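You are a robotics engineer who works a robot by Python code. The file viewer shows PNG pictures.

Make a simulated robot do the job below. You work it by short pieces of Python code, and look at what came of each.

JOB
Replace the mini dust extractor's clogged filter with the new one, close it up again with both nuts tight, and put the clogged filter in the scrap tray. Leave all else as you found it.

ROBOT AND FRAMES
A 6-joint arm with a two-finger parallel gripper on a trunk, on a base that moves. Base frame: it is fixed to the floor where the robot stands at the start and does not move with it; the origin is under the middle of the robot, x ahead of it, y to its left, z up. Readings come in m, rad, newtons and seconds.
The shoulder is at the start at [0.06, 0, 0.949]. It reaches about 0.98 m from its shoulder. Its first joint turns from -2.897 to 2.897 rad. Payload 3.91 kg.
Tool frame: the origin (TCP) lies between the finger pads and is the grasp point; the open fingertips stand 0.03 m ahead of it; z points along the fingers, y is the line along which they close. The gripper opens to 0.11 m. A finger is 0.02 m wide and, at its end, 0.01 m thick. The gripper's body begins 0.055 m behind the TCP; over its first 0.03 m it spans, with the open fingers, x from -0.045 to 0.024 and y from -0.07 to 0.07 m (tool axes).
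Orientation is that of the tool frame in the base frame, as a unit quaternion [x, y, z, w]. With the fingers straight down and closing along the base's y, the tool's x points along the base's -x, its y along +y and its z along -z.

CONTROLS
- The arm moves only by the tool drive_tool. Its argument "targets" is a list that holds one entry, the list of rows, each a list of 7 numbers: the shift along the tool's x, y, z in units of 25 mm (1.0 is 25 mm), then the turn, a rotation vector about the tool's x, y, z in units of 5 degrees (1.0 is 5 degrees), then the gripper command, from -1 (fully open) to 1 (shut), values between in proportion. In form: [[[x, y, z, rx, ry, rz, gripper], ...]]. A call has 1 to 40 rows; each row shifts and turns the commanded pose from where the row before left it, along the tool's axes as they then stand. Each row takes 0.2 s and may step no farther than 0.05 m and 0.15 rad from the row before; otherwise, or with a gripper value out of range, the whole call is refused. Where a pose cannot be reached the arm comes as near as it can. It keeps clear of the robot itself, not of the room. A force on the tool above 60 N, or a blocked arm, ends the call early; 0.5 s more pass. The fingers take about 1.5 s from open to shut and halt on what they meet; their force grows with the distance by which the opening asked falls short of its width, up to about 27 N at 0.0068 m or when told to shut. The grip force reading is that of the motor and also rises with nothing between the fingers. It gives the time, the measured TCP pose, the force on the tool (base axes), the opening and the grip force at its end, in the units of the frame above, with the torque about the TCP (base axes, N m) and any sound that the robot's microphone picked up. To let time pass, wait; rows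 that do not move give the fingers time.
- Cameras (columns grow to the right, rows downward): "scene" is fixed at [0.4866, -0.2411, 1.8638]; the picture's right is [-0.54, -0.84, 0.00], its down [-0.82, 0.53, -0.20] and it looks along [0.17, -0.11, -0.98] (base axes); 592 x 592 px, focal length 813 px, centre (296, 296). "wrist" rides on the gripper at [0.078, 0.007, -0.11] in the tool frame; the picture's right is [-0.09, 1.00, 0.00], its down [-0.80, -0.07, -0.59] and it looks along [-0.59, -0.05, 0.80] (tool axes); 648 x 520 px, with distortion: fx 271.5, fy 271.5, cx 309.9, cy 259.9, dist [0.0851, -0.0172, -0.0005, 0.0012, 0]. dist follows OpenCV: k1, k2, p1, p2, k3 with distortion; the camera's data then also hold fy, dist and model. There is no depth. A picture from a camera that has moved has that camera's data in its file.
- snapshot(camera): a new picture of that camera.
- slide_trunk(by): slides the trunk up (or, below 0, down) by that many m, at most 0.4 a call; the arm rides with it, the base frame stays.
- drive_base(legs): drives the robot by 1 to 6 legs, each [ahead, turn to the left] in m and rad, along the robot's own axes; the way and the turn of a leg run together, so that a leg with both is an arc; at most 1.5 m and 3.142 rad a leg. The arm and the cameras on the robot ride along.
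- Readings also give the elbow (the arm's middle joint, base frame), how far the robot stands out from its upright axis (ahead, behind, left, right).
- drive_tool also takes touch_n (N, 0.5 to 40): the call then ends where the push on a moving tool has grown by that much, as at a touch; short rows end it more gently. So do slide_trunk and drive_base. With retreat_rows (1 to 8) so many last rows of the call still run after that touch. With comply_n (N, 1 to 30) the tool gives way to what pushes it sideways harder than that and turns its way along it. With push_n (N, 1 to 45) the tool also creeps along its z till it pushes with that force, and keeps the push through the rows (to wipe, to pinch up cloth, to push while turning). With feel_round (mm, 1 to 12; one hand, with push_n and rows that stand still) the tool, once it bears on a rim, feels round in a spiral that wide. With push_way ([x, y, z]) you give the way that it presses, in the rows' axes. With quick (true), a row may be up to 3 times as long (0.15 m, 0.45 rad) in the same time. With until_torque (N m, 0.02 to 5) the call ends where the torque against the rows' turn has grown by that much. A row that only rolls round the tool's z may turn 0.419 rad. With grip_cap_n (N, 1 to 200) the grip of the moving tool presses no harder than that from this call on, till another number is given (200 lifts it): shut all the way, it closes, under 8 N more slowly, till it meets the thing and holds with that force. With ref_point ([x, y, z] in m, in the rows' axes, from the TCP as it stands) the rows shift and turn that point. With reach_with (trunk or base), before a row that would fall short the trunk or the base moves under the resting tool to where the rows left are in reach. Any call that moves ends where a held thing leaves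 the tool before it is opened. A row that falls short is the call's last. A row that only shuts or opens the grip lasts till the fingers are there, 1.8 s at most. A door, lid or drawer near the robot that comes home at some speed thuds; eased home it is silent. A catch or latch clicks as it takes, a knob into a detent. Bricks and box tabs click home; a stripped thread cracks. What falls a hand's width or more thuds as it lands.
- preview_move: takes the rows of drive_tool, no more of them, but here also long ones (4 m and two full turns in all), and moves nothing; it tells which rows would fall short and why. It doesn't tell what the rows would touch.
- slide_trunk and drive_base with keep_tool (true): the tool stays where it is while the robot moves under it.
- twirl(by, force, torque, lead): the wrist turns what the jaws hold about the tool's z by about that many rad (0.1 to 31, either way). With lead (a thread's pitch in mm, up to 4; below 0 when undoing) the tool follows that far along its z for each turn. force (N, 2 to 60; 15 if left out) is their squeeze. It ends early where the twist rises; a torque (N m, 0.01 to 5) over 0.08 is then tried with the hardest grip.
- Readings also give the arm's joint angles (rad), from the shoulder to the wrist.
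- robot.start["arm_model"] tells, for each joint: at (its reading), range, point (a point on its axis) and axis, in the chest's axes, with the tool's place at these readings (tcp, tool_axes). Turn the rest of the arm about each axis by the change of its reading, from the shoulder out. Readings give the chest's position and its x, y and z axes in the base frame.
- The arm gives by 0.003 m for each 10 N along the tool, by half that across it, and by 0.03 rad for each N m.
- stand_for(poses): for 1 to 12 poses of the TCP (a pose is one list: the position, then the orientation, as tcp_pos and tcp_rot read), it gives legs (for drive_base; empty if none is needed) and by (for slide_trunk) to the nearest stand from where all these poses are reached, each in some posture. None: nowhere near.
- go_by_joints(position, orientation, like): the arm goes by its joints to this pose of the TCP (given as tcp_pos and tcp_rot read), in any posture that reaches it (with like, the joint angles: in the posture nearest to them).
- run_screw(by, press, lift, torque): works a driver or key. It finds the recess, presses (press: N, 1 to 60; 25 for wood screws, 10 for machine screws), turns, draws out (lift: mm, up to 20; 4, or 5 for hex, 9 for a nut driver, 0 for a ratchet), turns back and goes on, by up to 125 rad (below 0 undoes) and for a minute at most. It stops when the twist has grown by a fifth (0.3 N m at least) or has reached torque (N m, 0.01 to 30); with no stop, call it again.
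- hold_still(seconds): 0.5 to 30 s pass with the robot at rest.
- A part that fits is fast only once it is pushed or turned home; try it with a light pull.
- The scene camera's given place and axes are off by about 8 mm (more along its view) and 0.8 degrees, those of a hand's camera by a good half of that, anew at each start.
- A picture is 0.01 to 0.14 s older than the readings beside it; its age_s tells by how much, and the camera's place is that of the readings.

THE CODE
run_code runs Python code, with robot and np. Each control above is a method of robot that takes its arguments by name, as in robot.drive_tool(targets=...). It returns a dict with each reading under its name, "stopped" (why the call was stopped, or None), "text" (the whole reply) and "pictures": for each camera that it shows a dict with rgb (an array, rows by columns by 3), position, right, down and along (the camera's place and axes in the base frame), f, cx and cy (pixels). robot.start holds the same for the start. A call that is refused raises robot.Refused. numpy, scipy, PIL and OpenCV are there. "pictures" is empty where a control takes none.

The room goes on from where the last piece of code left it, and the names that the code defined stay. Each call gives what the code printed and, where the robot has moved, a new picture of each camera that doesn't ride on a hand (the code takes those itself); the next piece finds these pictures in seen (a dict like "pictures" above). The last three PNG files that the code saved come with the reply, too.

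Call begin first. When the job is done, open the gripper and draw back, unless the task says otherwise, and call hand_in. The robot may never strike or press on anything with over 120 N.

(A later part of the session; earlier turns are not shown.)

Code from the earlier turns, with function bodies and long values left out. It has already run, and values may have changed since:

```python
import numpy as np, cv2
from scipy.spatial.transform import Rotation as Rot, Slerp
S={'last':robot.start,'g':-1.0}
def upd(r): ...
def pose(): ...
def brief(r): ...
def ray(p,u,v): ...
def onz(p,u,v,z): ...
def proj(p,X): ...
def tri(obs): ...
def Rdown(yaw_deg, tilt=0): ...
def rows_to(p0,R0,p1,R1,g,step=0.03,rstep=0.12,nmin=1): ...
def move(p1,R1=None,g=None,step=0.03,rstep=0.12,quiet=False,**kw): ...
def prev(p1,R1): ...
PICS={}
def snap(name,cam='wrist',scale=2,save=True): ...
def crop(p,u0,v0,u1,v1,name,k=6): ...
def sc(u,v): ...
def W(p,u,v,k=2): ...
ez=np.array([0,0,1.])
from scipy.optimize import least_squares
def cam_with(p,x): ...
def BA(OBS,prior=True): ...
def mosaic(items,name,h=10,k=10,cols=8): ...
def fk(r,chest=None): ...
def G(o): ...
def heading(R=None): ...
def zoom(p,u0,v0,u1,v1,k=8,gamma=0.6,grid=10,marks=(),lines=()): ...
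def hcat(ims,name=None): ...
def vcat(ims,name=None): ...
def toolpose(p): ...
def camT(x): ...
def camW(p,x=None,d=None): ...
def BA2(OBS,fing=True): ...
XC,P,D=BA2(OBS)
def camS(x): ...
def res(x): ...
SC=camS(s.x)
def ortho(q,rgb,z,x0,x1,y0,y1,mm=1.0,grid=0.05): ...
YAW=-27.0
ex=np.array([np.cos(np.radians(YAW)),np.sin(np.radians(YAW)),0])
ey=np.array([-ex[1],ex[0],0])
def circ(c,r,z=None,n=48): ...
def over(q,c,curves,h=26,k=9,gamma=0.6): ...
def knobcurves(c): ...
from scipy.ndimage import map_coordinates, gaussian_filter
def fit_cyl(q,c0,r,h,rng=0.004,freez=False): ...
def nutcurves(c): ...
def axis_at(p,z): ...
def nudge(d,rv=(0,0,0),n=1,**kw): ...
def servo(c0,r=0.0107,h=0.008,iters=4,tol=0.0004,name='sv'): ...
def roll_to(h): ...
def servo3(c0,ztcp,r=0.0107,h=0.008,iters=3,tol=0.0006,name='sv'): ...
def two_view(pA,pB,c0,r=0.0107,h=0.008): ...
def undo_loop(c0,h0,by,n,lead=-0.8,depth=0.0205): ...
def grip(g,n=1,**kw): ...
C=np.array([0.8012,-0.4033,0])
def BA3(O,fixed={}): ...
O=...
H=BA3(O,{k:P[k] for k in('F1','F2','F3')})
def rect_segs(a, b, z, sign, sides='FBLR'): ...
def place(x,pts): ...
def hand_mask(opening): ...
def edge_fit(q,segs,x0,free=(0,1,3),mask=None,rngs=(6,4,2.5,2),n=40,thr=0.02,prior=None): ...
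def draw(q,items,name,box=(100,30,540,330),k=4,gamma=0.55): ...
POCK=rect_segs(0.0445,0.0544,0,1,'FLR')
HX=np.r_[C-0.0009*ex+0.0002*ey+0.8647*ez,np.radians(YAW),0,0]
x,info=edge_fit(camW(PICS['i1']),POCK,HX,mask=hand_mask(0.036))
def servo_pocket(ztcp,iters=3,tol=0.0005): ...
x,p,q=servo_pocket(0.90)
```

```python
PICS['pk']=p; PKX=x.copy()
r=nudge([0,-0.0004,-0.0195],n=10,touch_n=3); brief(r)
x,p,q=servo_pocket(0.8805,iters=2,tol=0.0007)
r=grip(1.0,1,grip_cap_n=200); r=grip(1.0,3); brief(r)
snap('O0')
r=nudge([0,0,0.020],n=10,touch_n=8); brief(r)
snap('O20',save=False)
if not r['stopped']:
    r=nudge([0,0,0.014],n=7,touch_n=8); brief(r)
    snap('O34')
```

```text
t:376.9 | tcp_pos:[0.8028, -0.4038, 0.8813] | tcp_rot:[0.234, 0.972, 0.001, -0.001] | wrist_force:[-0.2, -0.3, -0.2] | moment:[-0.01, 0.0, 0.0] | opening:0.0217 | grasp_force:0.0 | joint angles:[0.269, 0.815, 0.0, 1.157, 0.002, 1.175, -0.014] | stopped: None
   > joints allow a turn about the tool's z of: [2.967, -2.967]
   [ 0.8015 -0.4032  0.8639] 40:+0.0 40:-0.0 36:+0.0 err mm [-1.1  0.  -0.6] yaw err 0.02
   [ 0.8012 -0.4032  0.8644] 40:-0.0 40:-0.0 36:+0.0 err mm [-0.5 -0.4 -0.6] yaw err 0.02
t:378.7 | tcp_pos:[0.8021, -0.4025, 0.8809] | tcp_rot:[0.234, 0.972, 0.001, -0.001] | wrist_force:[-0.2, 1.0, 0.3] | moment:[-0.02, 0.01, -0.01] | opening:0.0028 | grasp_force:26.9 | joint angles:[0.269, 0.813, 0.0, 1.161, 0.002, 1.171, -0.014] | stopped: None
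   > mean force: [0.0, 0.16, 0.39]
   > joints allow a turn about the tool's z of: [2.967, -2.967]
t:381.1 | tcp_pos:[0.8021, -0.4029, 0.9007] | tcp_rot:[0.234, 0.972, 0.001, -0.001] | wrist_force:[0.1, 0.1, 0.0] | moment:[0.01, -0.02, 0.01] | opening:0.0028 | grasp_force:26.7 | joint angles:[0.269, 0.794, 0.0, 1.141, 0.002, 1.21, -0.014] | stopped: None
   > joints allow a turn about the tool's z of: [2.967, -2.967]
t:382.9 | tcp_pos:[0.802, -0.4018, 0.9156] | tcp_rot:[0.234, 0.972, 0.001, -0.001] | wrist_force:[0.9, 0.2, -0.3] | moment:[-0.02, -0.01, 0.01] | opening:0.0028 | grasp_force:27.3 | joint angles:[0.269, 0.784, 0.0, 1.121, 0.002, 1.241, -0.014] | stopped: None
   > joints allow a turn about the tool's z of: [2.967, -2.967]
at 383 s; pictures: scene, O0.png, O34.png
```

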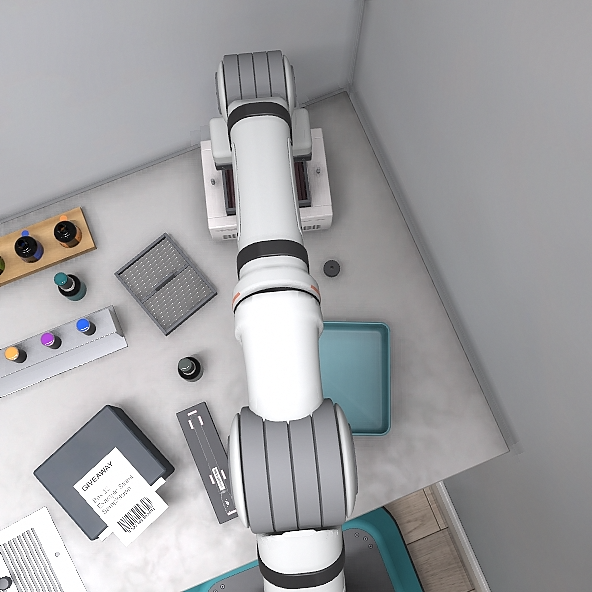

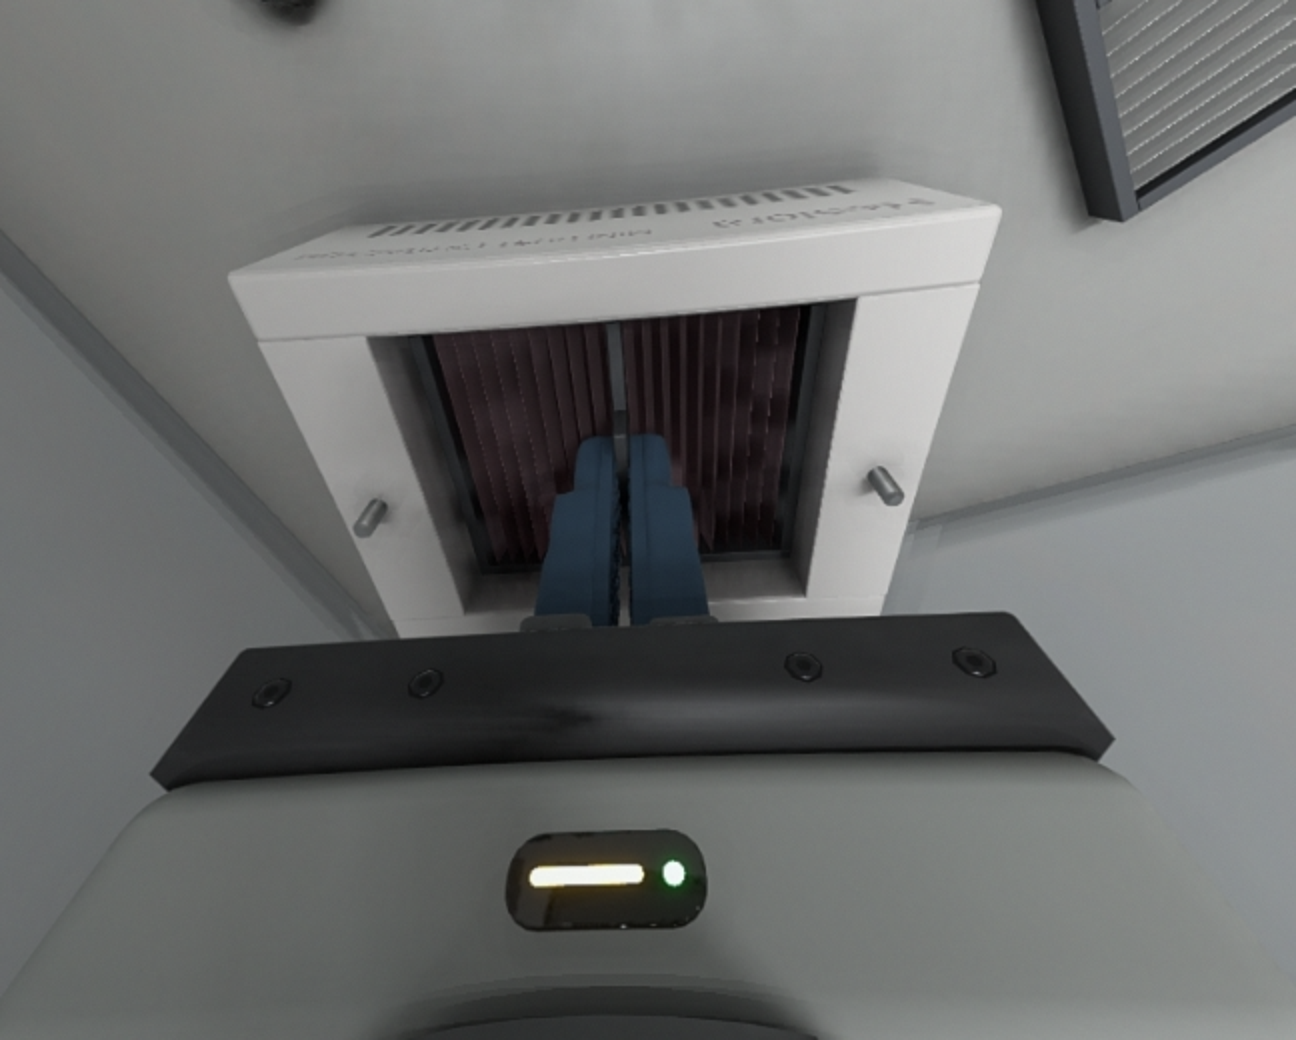

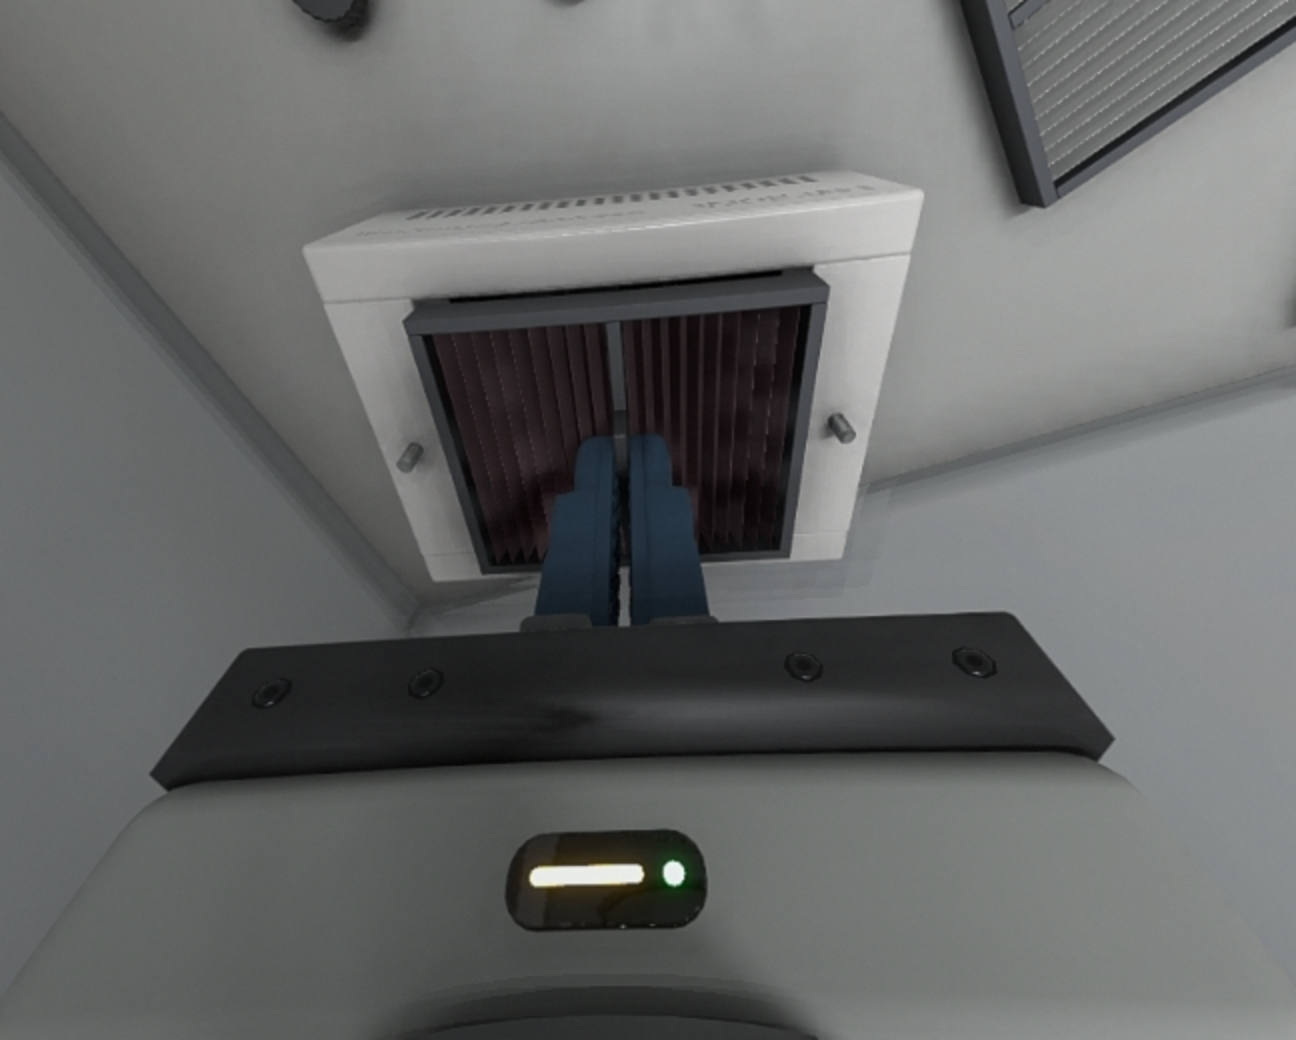

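```python
T=[onz(SC,u,v,0.822) for u,v in[(258.5,319.5),(391,322.5),(390.5,436),(256,433.5)]]
TC=np.mean(T,0); d=(T[0]-T[3])+(T[1]-T[2]); TH=np.degrees(np.arctan2(d[1],d[0])); print(TC,TH,np.linalg.norm(T[0]-T[1]),np.linalg.norm(T[1]-T[2]))
r=nudge([0,0,0.045],n=4)
r=move([TC[0],TC[1],0.96],Rdown(TH),step=0.02,quiet=True)
r=move([TC[0],TC[1],0.885],Rdown(TH),step=0.015)
snap('j1')
```

```text
[ 0.55  -0.326  0.822] -34.600330150213246 0.1704997200447059 0.14394454880894547
t:388.9 | tcp_pos:[0.5515, -0.3261, 0.8844] | tcp_rot:[0.299, 0.954, -0.001, 0.0] | wrist_force:[0.4, 0.8, -1.4] | moment:[-0.01, -0.02, -0.04] | opening:0.0028 | grasp_force:27.1 | joint angles:[0.384, 0.237, 0.0, 2.131, -0.003, 0.773, 0.01] | stopped: None
   > joints allow a turn about the tool's z of: [2.967, -2.967]
at 389 s; pictures: scene, j1.png
```

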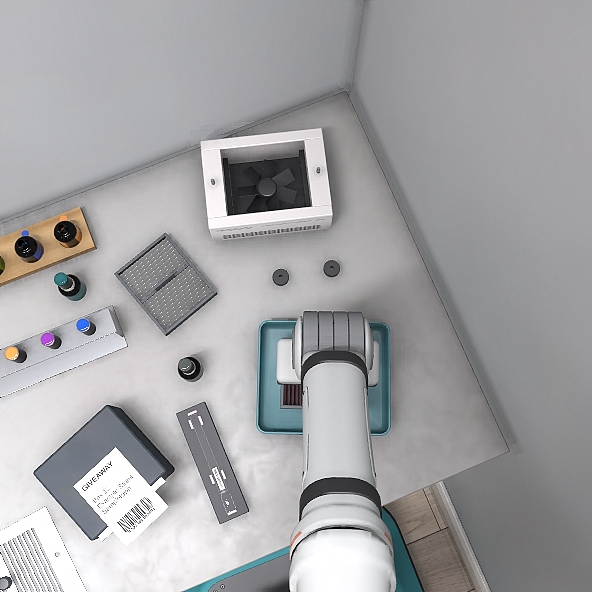

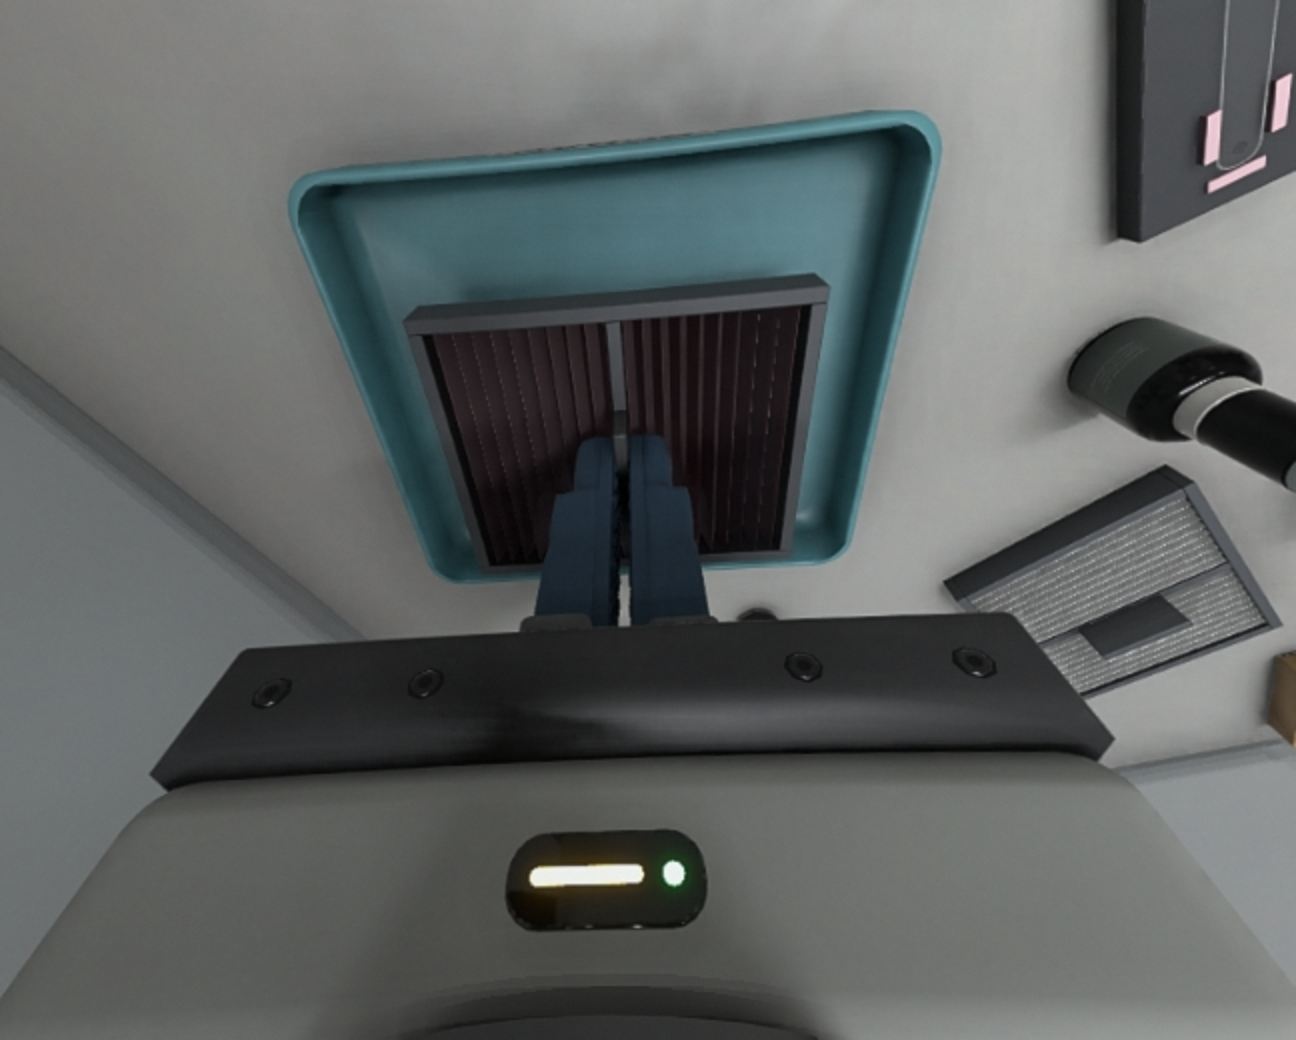

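```python
r=nudge([0,0,-0.026],n=7,touch_n=3); 
if not r['stopped']: r=nudge([0,0,-0.016],n=20,touch_n=2.0)
brief(r); assert r['stopped']
r=grip(G(0.022),2); brief(r)
r=nudge([0,0,0.04],n=4); snap('j2')
r=move([TC[0],TC[1],0.97],quiet=True)
FC=np.mean([H['F0'],P['F1'],P['F2'],P['F3']],0); d=(P['F2']-P['F3'])+(P['F1']-H['F0']); FH=np.degrees(np.arctan2(d[1],d[0])); print(FC,FH)
r=move([FC[0],FC[1],0.97],Rdown(FH),quiet=True)
r=move([FC[0],FC[1],0.872],Rdown(FH),step=0.015)
p=snap('j3',save=False); q=camW(p)
FILT=rect_segs(0.0432,0.0533,0,1,'BLR')+rect_segs(0.0432,0.0533,-0.012,1,'F')
FX=np.r_[FC[:2],0.812,np.radians(FH),0,0]
x,info=edge_fit(q,FILT,FX,free=(0,1,2,3),mask=hand_mask(0.022)); print(x,np.degrees(x[3]),info)
draw(q,[(x,FILT)],'z1',box=(0,0,648,330),k=3)
```

```text
t:393.9 | tcp_pos:[0.5484, -0.3275, 0.8511] | tcp_rot:[0.299, 0.954, -0.001, -0.001] | wrist_force:[-0.4, -0.7, 1.1] | moment:[0.04, 0.01, 0.01] | opening:0.0028 | grasp_force:26.8 | joint angles:[0.389, 0.298, 0.0, 2.164, -0.003, 0.681, 0.005] | stopped: stopped in row 13: the force on the tool changed by as much as was asked; the commanded pose now lies on the row's line, as far along as the tool got
   > joints allow a turn about the tool's z of: [2.967, -2.967]
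   > stopped in row 13: the force on the tool changed by as much as was asked; the commanded pose now lies on the row's line, as far along as the tool got
t:394.8 | tcp_pos:[0.5485, -0.3275, 0.8509] | tcp_rot:[0.299, 0.954, -0.001, -0.001] | wrist_force:[0.0, 0.3, 0.6] | moment:[0.01, 0.03, 0.04] | opening:0.0216 | grasp_force:0.2 | joint angles:[0.389, 0.298, 0.0, 2.164, -0.003, 0.681, 0.007] | stopped: None
   > mean force: [-0.26, 0.1, 0.18]
   > joints allow a turn about the tool's z of: [2.967, -2.967]
[ 0.7688 -0.222   0.8122] -82.86625748909145
t:401.1 | tcp_pos:[0.7711, -0.224, 0.8701] | tcp_rot:[0.661, 0.75, 0.003, 0.0] | wrist_force:[0.0, -0.1, -0.6] | moment:[0.01, -0.03, 0.01] | opening:0.0216 | grasp_force:0.1 | joint angles:[0.017, 0.59, 0.0, 1.597, 0.003, 0.949, 1.21] | stopped: None
   > joints allow a turn about the tool's z of: [1.745, -4.189]
[ 0.7702 -0.2213  0.8056 -1.446   0.      0.    ] -82.84770104808895 8:+0.2 40:-0.0 35:+0.0 40:+0.0
at 401 s; pictures: scene, j2.png, z1.png
```

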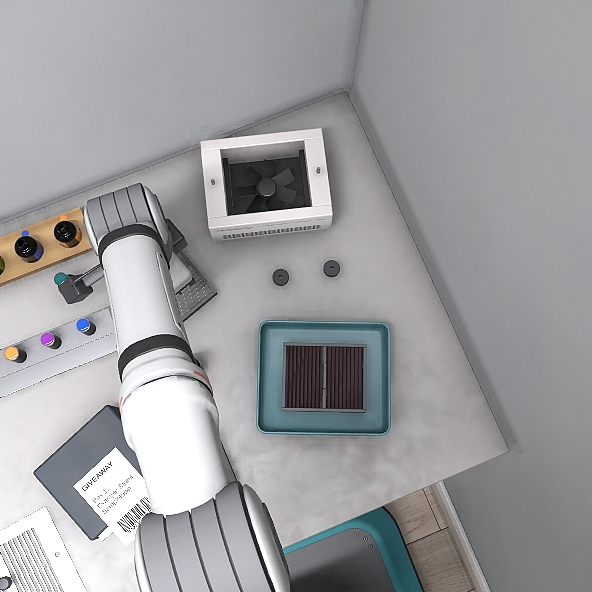

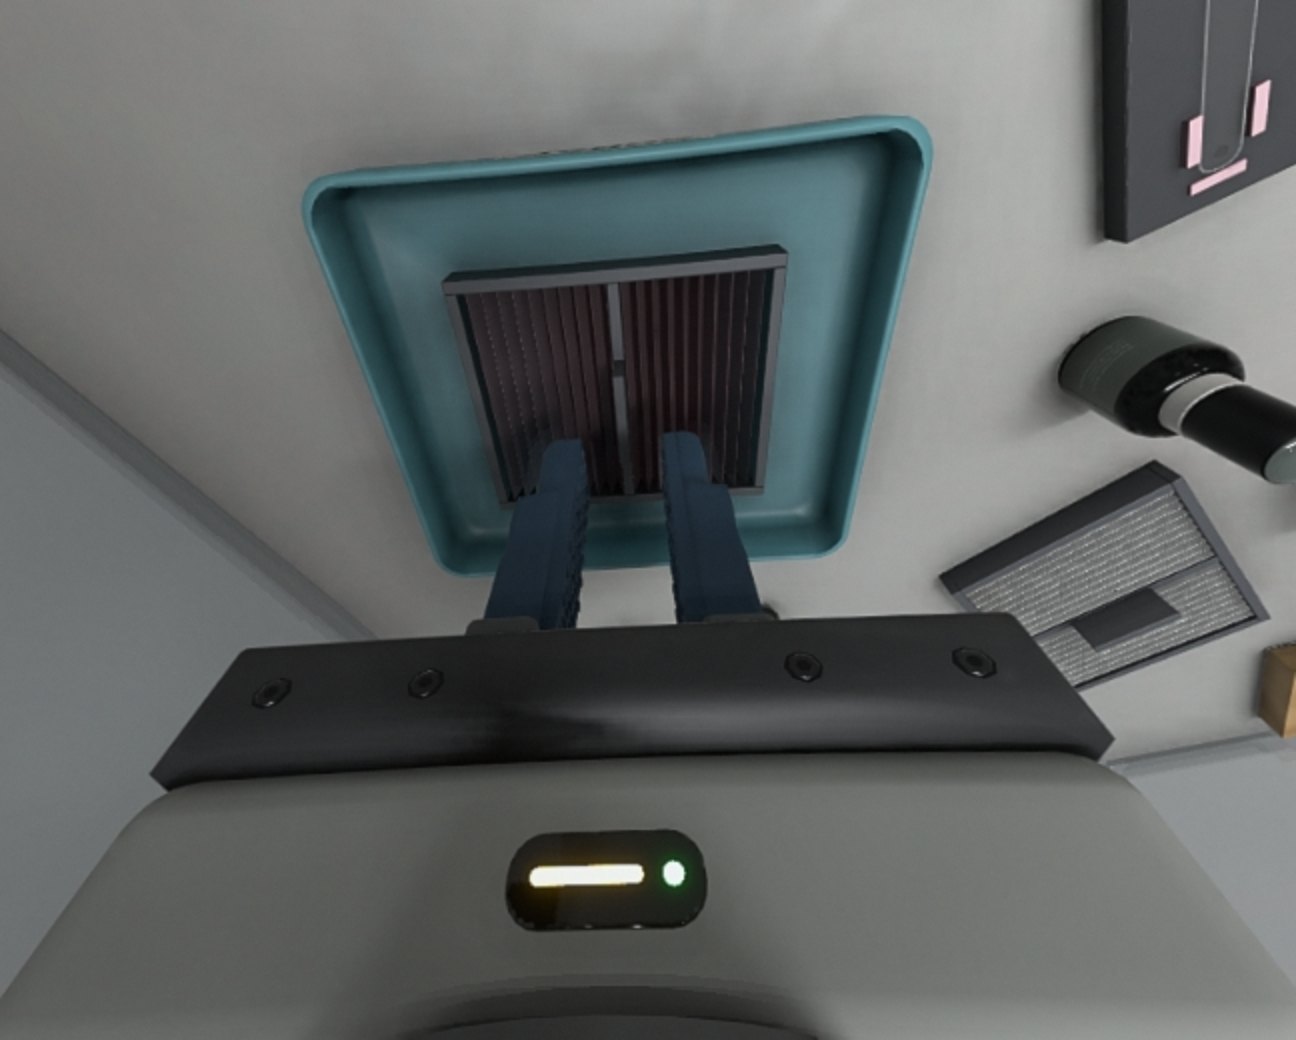

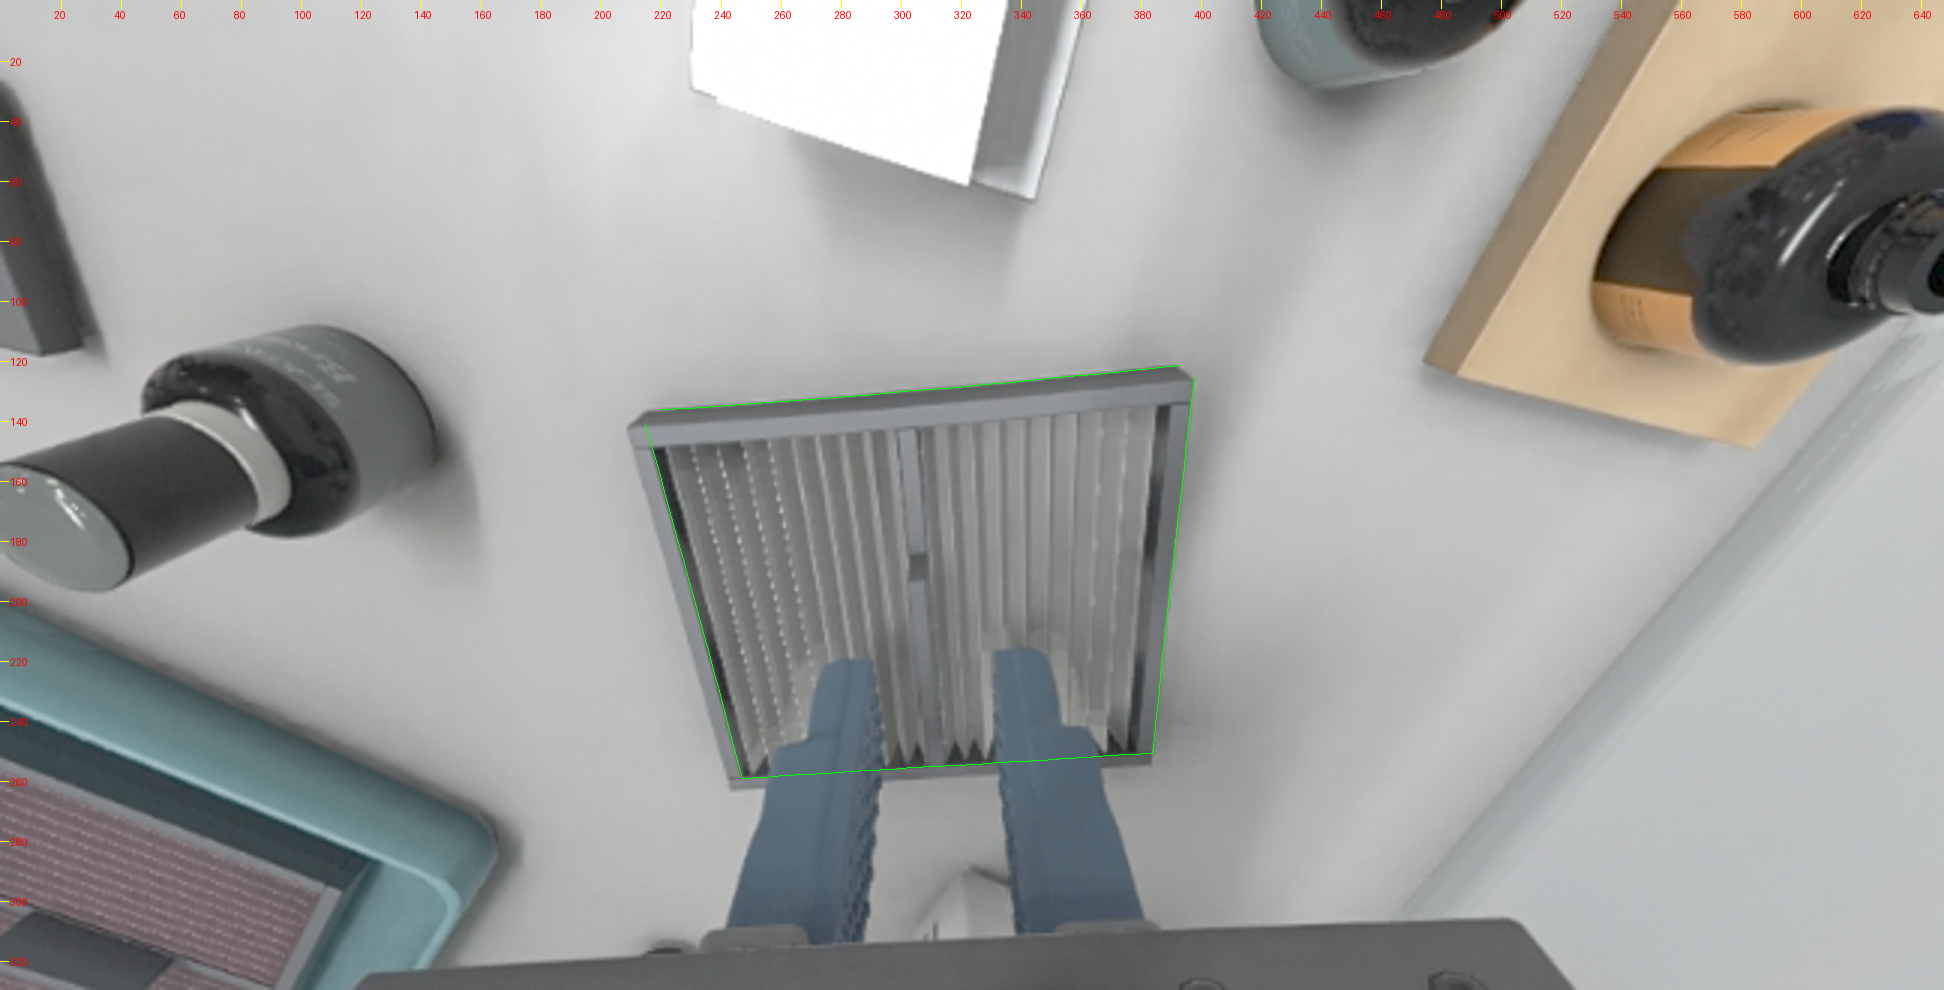

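```python
def clipq(q,lo,hi=255):
    q=dict(q); q['rgb']=np.clip(q['rgb'],lo,hi); return q
print(q['rgb'][200,224],q['rgb'][200,218],q['rgb'][128,300])
def fit_filter(p,x0,opening=0.022):
    q=camW(p); return edge_fit(clipq(q,80),FILT,x0,free=(0,1,2,3),mask=hand_mask(opening),rngs=(4,3,2,2),prior=np.array([1,1,0.0005,1,1,1]))
def servo_filter(ztcp,iters=3,tol=0.0006):
    for i in range(iters+1):
        p=snap('sv',save=False); x,info=fit_filter(p,FX)
        e=x[:3]-axis_at(p,x[2]); e[2]=ztcp-toolpose(p)[0][2]; dy=np.degrees(x[3])-heading(toolpose(p)[1])
        print('  ',x[:3],info,'err mm',(e*1000).round(1),'yaw err %.2f'%dy)
        if (np.linalg.norm(e[:2])<tol and abs(e[2])<0.0012 and abs(dy)<0.3) or i==iters: break
        nudge(e*0.75,(0,0,np.radians(dy)))
    return x,p,camW(p)
x,p,q=servo_filter(0.866)
draw(q,[(x,FILT)],'z1',box=(150,80,470,330),k=4)
```

```text
[132 134 133] [144 144 142] [122 122 121]
   [ 0.7686 -0.22    0.8125] 8:-0.5 20:+0.1 38:-0.0 40:+0.0 err mm [-2.8  3.3 -4.3] yaw err -0.04
   [ 0.7683 -0.2211  0.8124] 9:-0.9 18:+0.0 35:+0.0 40:-0.1 err mm [-1.1  0.8 -1.1] yaw err 0.01
   [ 0.7684 -0.2201  0.8135] 9:-0.7 28:+0.0 35:+0.0 40:+0.0 err mm [-0.4  0.4 -2.2] yaw err 0.01
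   [ 0.7679 -0.2211  0.812 ] 9:-1.0 28:-0.0 33:+0.0 40:+0.0 err mm [ 0.4 -0.3  1.5] yaw err -0.01
at 403 s; pictures: scene, z1.png
```

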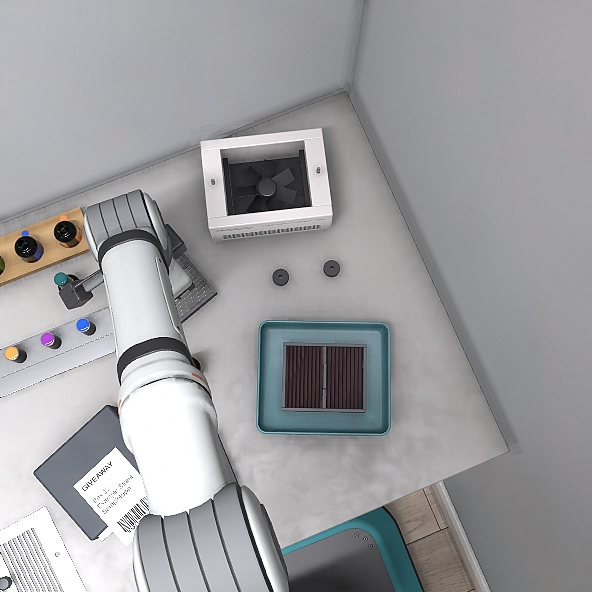

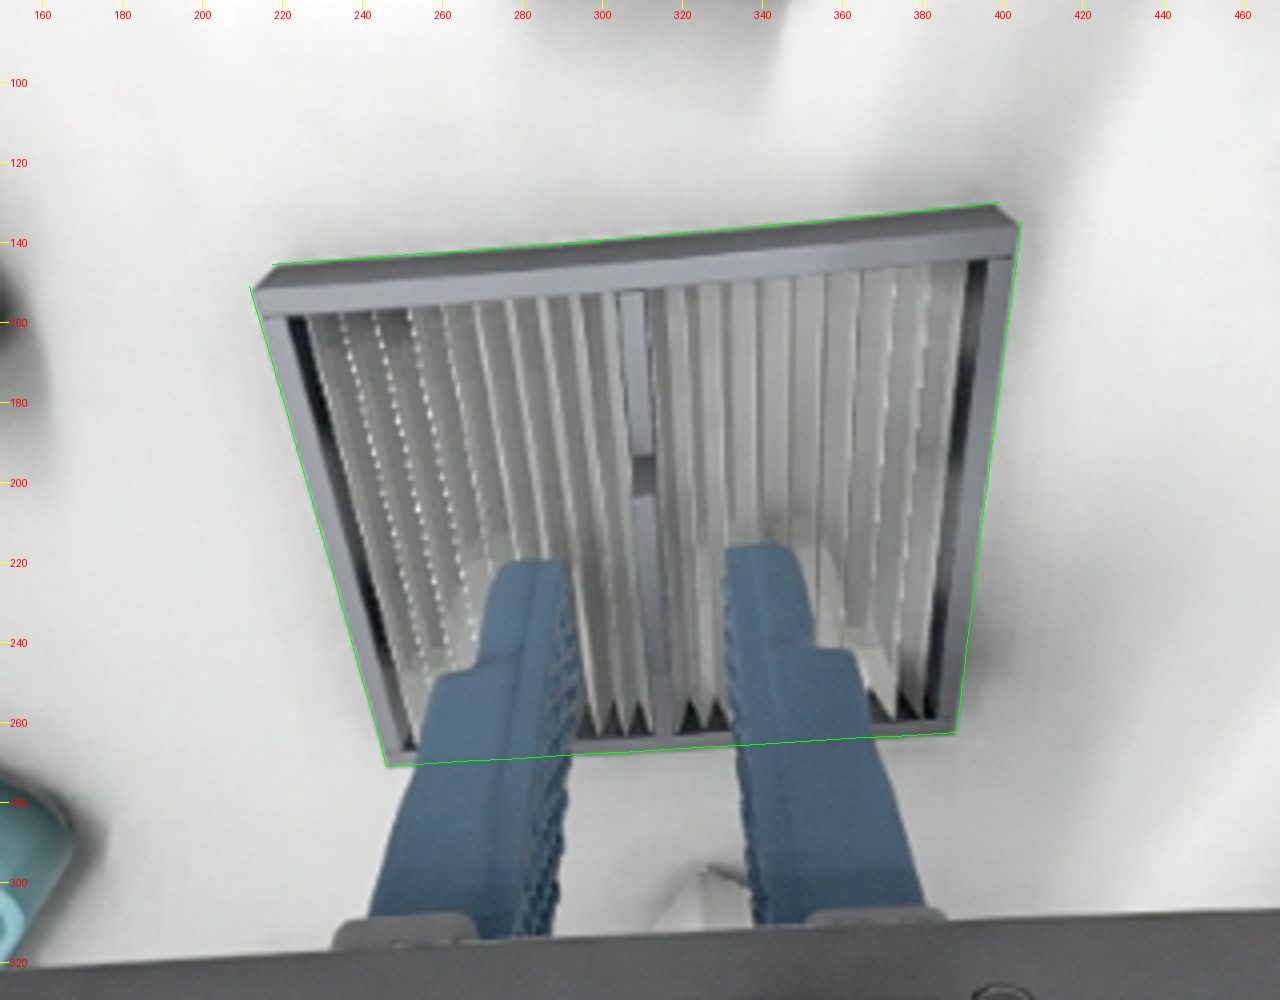

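```python
r=nudge([0.0003,-0.0006,-0.019],n=10,touch_n=3); brief(r)
p=snap('sv',save=False); x,info=fit_filter(p,FX); print(x[:3]-axis_at(p,x[2]),toolpose(p)[0],info)
r=grip(1.0,1,grip_cap_n=200); r=grip(1.0,3); brief(r)
r=nudge([0,0,0.03],n=6); brief(r)
p=snap('N30',save=False)
def edges_cmp(pa,pb,name,box=(180,120,440,310),k=6):
    a=cv2.cvtColor(pa['rgb'],cv2.COLOR_RGB2GRAY); b=cv2.cvtColor(pb['rgb'],cv2.COLOR_RGB2GRAY)
    zoom({'rgb':np.dstack([a,b,b])},*box,k,gamma=0.6).save(name+'.png')
edges_cmp(PICS['j1'],p,'z1')
zoom(p,180,120,440,310,6).save('z2.png')
```

```text
t:405.0 | tcp_pos:[0.7679, -0.2211, 0.847] | tcp_rot:[0.661, 0.75, 0.003, 0.0] | wrist_force:[1.2, 0.0, -0.2] | moment:[-0.01, -0.01, 0.02] | opening:0.0216 | grasp_force:0.0 | joint angles:[0.016, 0.614, 0.0, 1.634, 0.003, 0.89, 1.211] | stopped: None
   > joints allow a turn about the tool's z of: [1.745, -4.189]
[0.0008 0.0007 0.    ] [ 0.7681 -0.2212  0.8468] 9:-0.8 24:+0.1 33:+0.0 38:-0.1
t:406.5 | tcp_pos:[0.768, -0.2213, 0.8468] | tcp_rot:[0.661, 0.75, 0.002, 0.0] | wrist_force:[0.6, -0.6, -0.2] | moment:[-0.01, 0.03, -0.01] | opening:0.003 | grasp_force:27.0 | joint angles:[0.016, 0.614, 0.0, 1.632, 0.003, 0.89, 1.213] | stopped: None
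   > mean force: [0.24, 0.26, -0.25]
   > joints allow a turn about the tool's z of: [1.745, -4.189]
t:408.2 | tcp_pos:[0.767, -0.221, 0.8772] | tcp_rot:[0.661, 0.75, 0.003, 0.0] | wrist_force:[0.5, -0.2, 0.1] | moment:[-0.01, -0.02, 0.0] | opening:0.003 | grasp_force:27.2 | joint angles:[0.014, 0.574, 0.0, 1.607, 0.003, 0.955, 1.213] | stopped: None
   > joints allow a turn about the tool's z of: [1.745, -4.189]
at 408 s; pictures: scene, z1.png, z2.png
```

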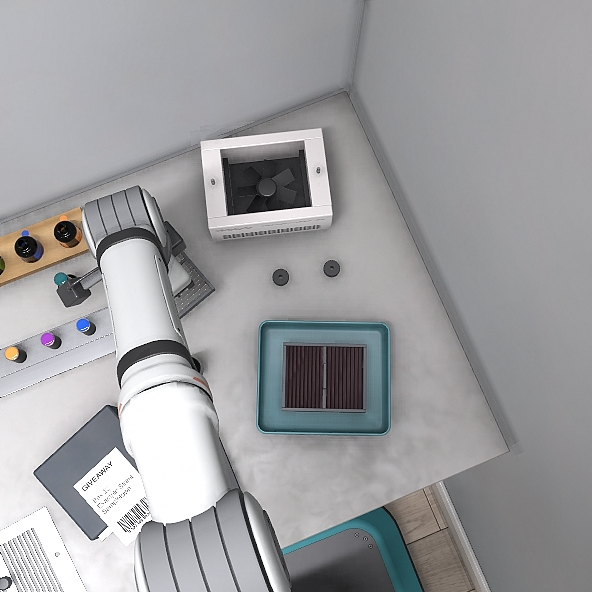

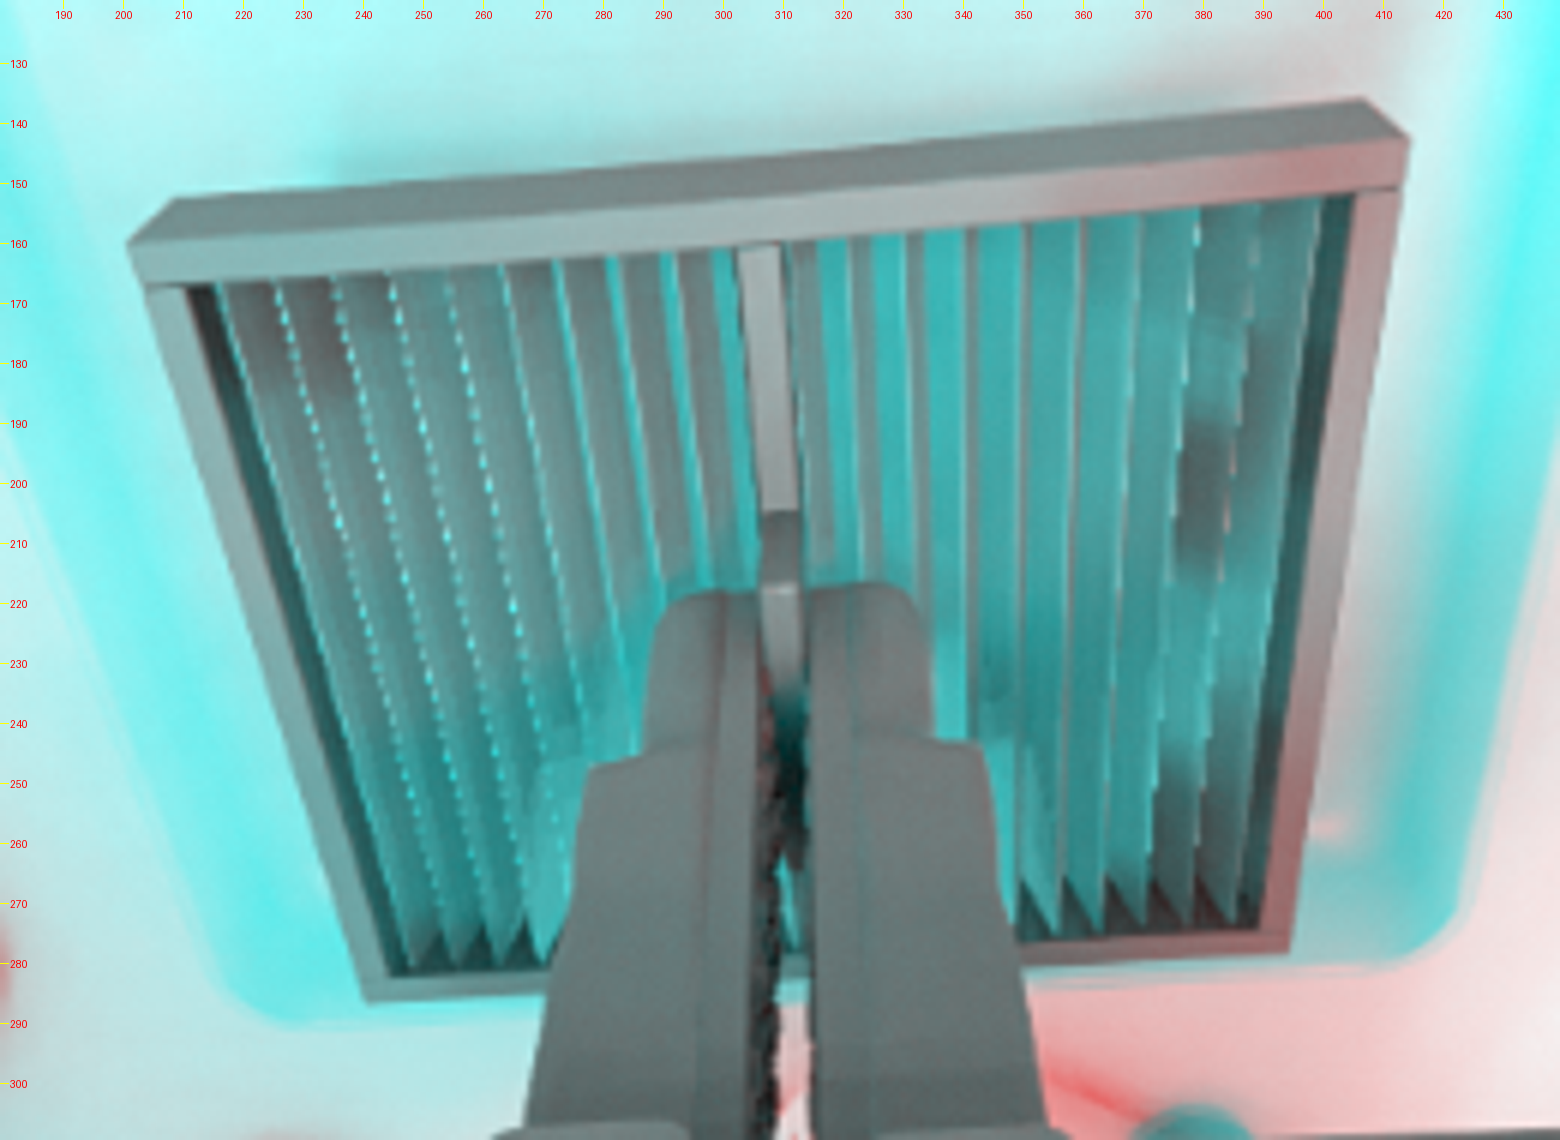

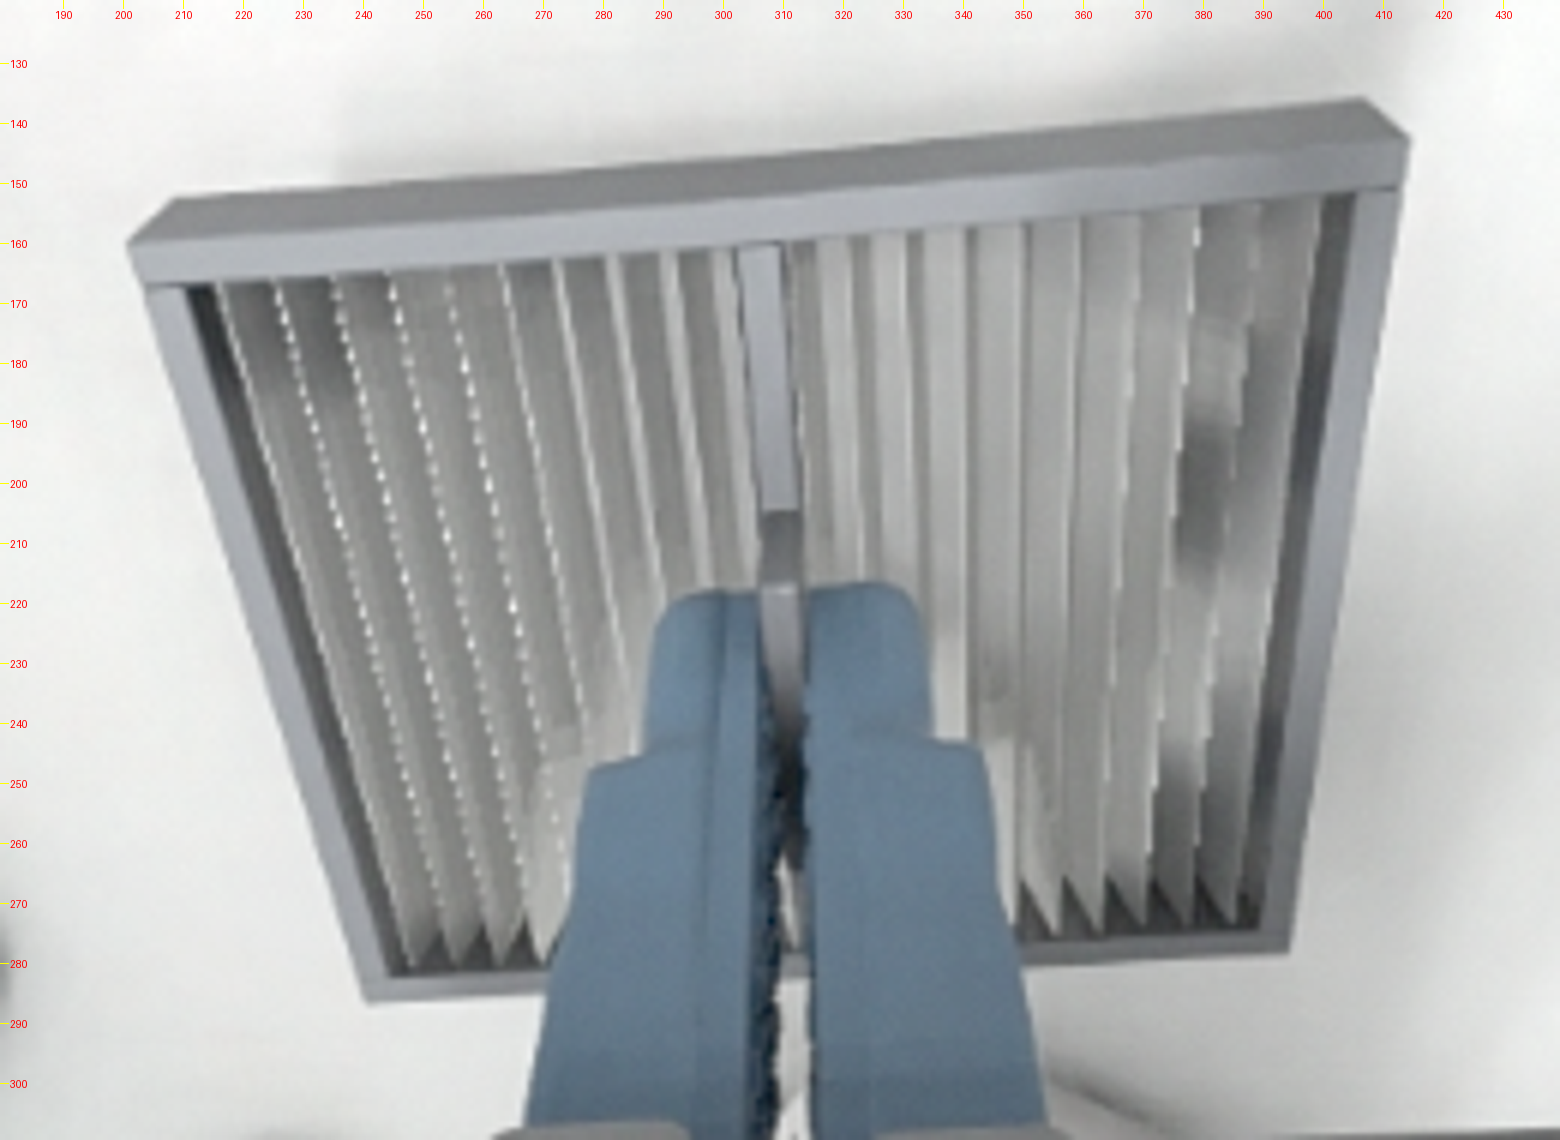

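```python
def calib_seg(q,x,seg,mask):
    # shift a segment along its own normal till it lies on the picture's edge
    a,b,nn,s=seg; R=Rot.from_euler('z',x[3]); ax=int(np.argmax(np.abs(nn)))
    ql=dict(q); ql['position']=R.inv().apply(q['position']-x[:3])
    for k in('right','down','along'): ql[k]=R.inv().apply(q[k])
    y,info=edge_fit(ql,[seg],np.zeros(6),free=(ax,),mask=mask,rngs=(4,3,2))
    return y[:3],info
OUT0=[((-0.055,0.079,0),(0.055,0.079,0),(0,1,0),-1),((-0.055,-0.079,0),(0.055,-0.079,0),(0,-1,0),-1),
 ((-0.0448,0.059,0),(-0.0448,0.076,0),(1,0,0),1),((-0.0448,-0.059,0),(-0.0448,-0.076,0),(1,0,0),1),
 ((0.0585,0.060,0),(0.0585,0.076,0),(1,0,0),-1),((0.0585,-0.060,0),(0.0585,-0.076,0),(1,0,0),-1),
 ((-0.0585,-0.07,-0.0645),(-0.0585,0.07,-0.0645),(-1,0,0),-1)]
offs=[]
for nm,op in(('pk',0.022),('O0',0.003),('i1',0.036),('O20',0.003)):
    q=camW(PICS[nm]); x,info=edge_fit(q,POCK,HX,free=(0,1,2,3),mask=hand_mask(op)); print(nm,x,info, 'tool err',(x[:3]-axis_at(PICS[nm],x[2]))*1000)
    o=[calib_seg(q,x,s,hand_mask(op)) if not(nm=='O0' and j in(4,5)) else (np.full(3,np.nan),'') for j,s in enumerate(OUT0)]; print([(round(a.sum()*1000,2),b) for a,b in o]); offs.append([a for a,b in o])
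offs=np.nanmedian(np.array(offs),0)
OUT=[(np.array(a)+o,np.array(b)+o,nn,s) for (a,b,nn,s),o in zip(OUT0,offs)]
def fit_out(p,segs=None,op=0.003,mask=None):
    q=camW(p); x,info=edge_fit(q,segs or OUT,HX,free=(0,1,2,3),mask=hand_mask(op) if mask is None else mask,rngs=(5,3,2,2),n=25)
    e=x[:3]-axis_at(p,x[2]); return x,info,np.array([e@ex,e@ey]),toolpose(p)[0][2]-x[2],np.degrees(x[3])-heading(toolpose(p)[1])
for nm in('O0','O20','O34'): print(nm,fit_out(PICS[nm]))
r=nudge([0,0,0.085],n=5)
r=move(C-0.02*ex+0.96*ez,Rdown(YAW),step=0.02,quiet=True)
r=move(C+0.925*ez,Rdown(YAW),step=0.01)
p=snap('k1',save=False); o=fit_out(p); print(o)
draw(camW(p),[(o[0],OUT)],'z1')
```

```text
pk [ 0.8009 -0.4028  0.8644 -0.4725  0.      0.    ] 40:+0.0 40:-0.0 35:-0.0 tool err [ 0.0915 -1.0696  0.    ]
[(np.float64(-0.08), '40:+0.0'), (np.float64(0.1), '40:-0.0'), (np.float64(0.0), '40:+0.0'), (np.float64(0.14), '40:+0.0'), (np.float64(0.24), '40:+0.0'), (np.float64(0.6), '18:-0.0'), (np.float64(-0.28), '40:+0.0')]
O0 [ 0.8012 -0.4033  0.8642 -0.4728  0.      0.    ] 40:-0.0 40:-0.0 40:+0.0 tool err [-0.668  -0.4768  0.    ]
[(np.float64(-0.15), '38:-0.0'), (np.float64(0.07), '36:-0.0'), (np.float64(0.02), '40:+0.0'), (np.float64(0.18), '40:+0.0'), (np.float64(nan), ''), (np.float64(nan), ''), (np.float64(-0.22), '39:-0.0')]
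i1 [ 0.8008 -0.4029  0.8644 -0.4715  0.      0.    ] 40:+0.0 37:-0.0 34:+0.0 tool err [-14.0251   6.374    0.    ]
[(np.float64(-0.05), '40:+0.0'), (np.float64(0.0), '40:-0.0'), (np.float64(-0.18), '40:+0.0'), (np.float64(-0.12), '40:+0.0'), (np.float64(0.04), '31:-0.0'), (np.float64(0.5), '3:+0.0'), (np.float64(-0.03), '40:+0.0')]
O20 [ 0.8011 -0.4027  0.8656 -0.4729  0.      0.    ] 40:+0.0 40:+0.0 40:+0.0 tool err [-0.4571 -0.543   0.    ]
[(np.float64(-0.49), '40:+0.0'), (np.float64(0.42), '40:-0.0'), (np.float64(0.18), '40:-0.0'), (np.float64(0.38), '40:-0.0'), (np.float64(0.01), '40:+0.0'), (np.float64(0.4), '40:-0.0'), (np.float64(-0.01), '37:-0.0')]
O0 (array([ 0.8012, -0.4033,  0.8642, -0.4727,  0.    ,  0.    ]), '24:+0.0 22:-0.0 25:-0.0 25:-0.0 0:+0.0 0:+0.0 25:-0.2', array([-0.0004, -0.0008]), np.float64(0.016561625055132034), np.float64(0.020167939425448367))
O20 (array([ 0.8014, -0.4029,  0.8651, -0.4727,  0.    ,  0.    ]), '25:+0.1 25:+0.1 25:+0.0 25:-0.0 25:-0.2 25:-0.1 21:-0.4', array([ 0.0002, -0.0007]), np.float64(0.03571577112876623), np.float64(0.0072784315460197035))
O34 (array([ 0.8006, -0.4032,  0.8652, -0.4714,  0.    ,  0.    ]), '25:+0.1 25:+0.1 25:-0.0 25:-0.0 25:-0.1 25:-0.1 23:-0.4', array([ 0.0002, -0.0011]), np.float64(0.049999635618425686), np.float64(0.03128551678206293))
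t:413.1 | tcp_pos:[0.8024, -0.4047, 0.9264] | tcp_rot:[0.233, 0.972, 0.0, -0.001] | wrist_force:[0.2, 0.7, -0.1] | moment:[0.0, 0.01, -0.01] | opening:0.003 | grasp_force:26.8 | joint angles:[0.271, 0.778, 0.0, 1.098, -0.002, 1.267, -0.016] | stopped: None
   > joints allow a turn about the tool's z of: [2.967, -2.967]
(array([ 0.8012, -0.4036,  0.8645, -0.472 ,  0.    ,  0.    ]), '25:+0.0 25:-0.0 25:+0.0 25:-0.0 23:-0.0 16:-0.0 17:-0.5', array([-0.0008,  0.0009]), np.float64(0.06160040671735956), np.float64(-0.09737086755206548))
at 413 s; pictures: scene, z1.png
```

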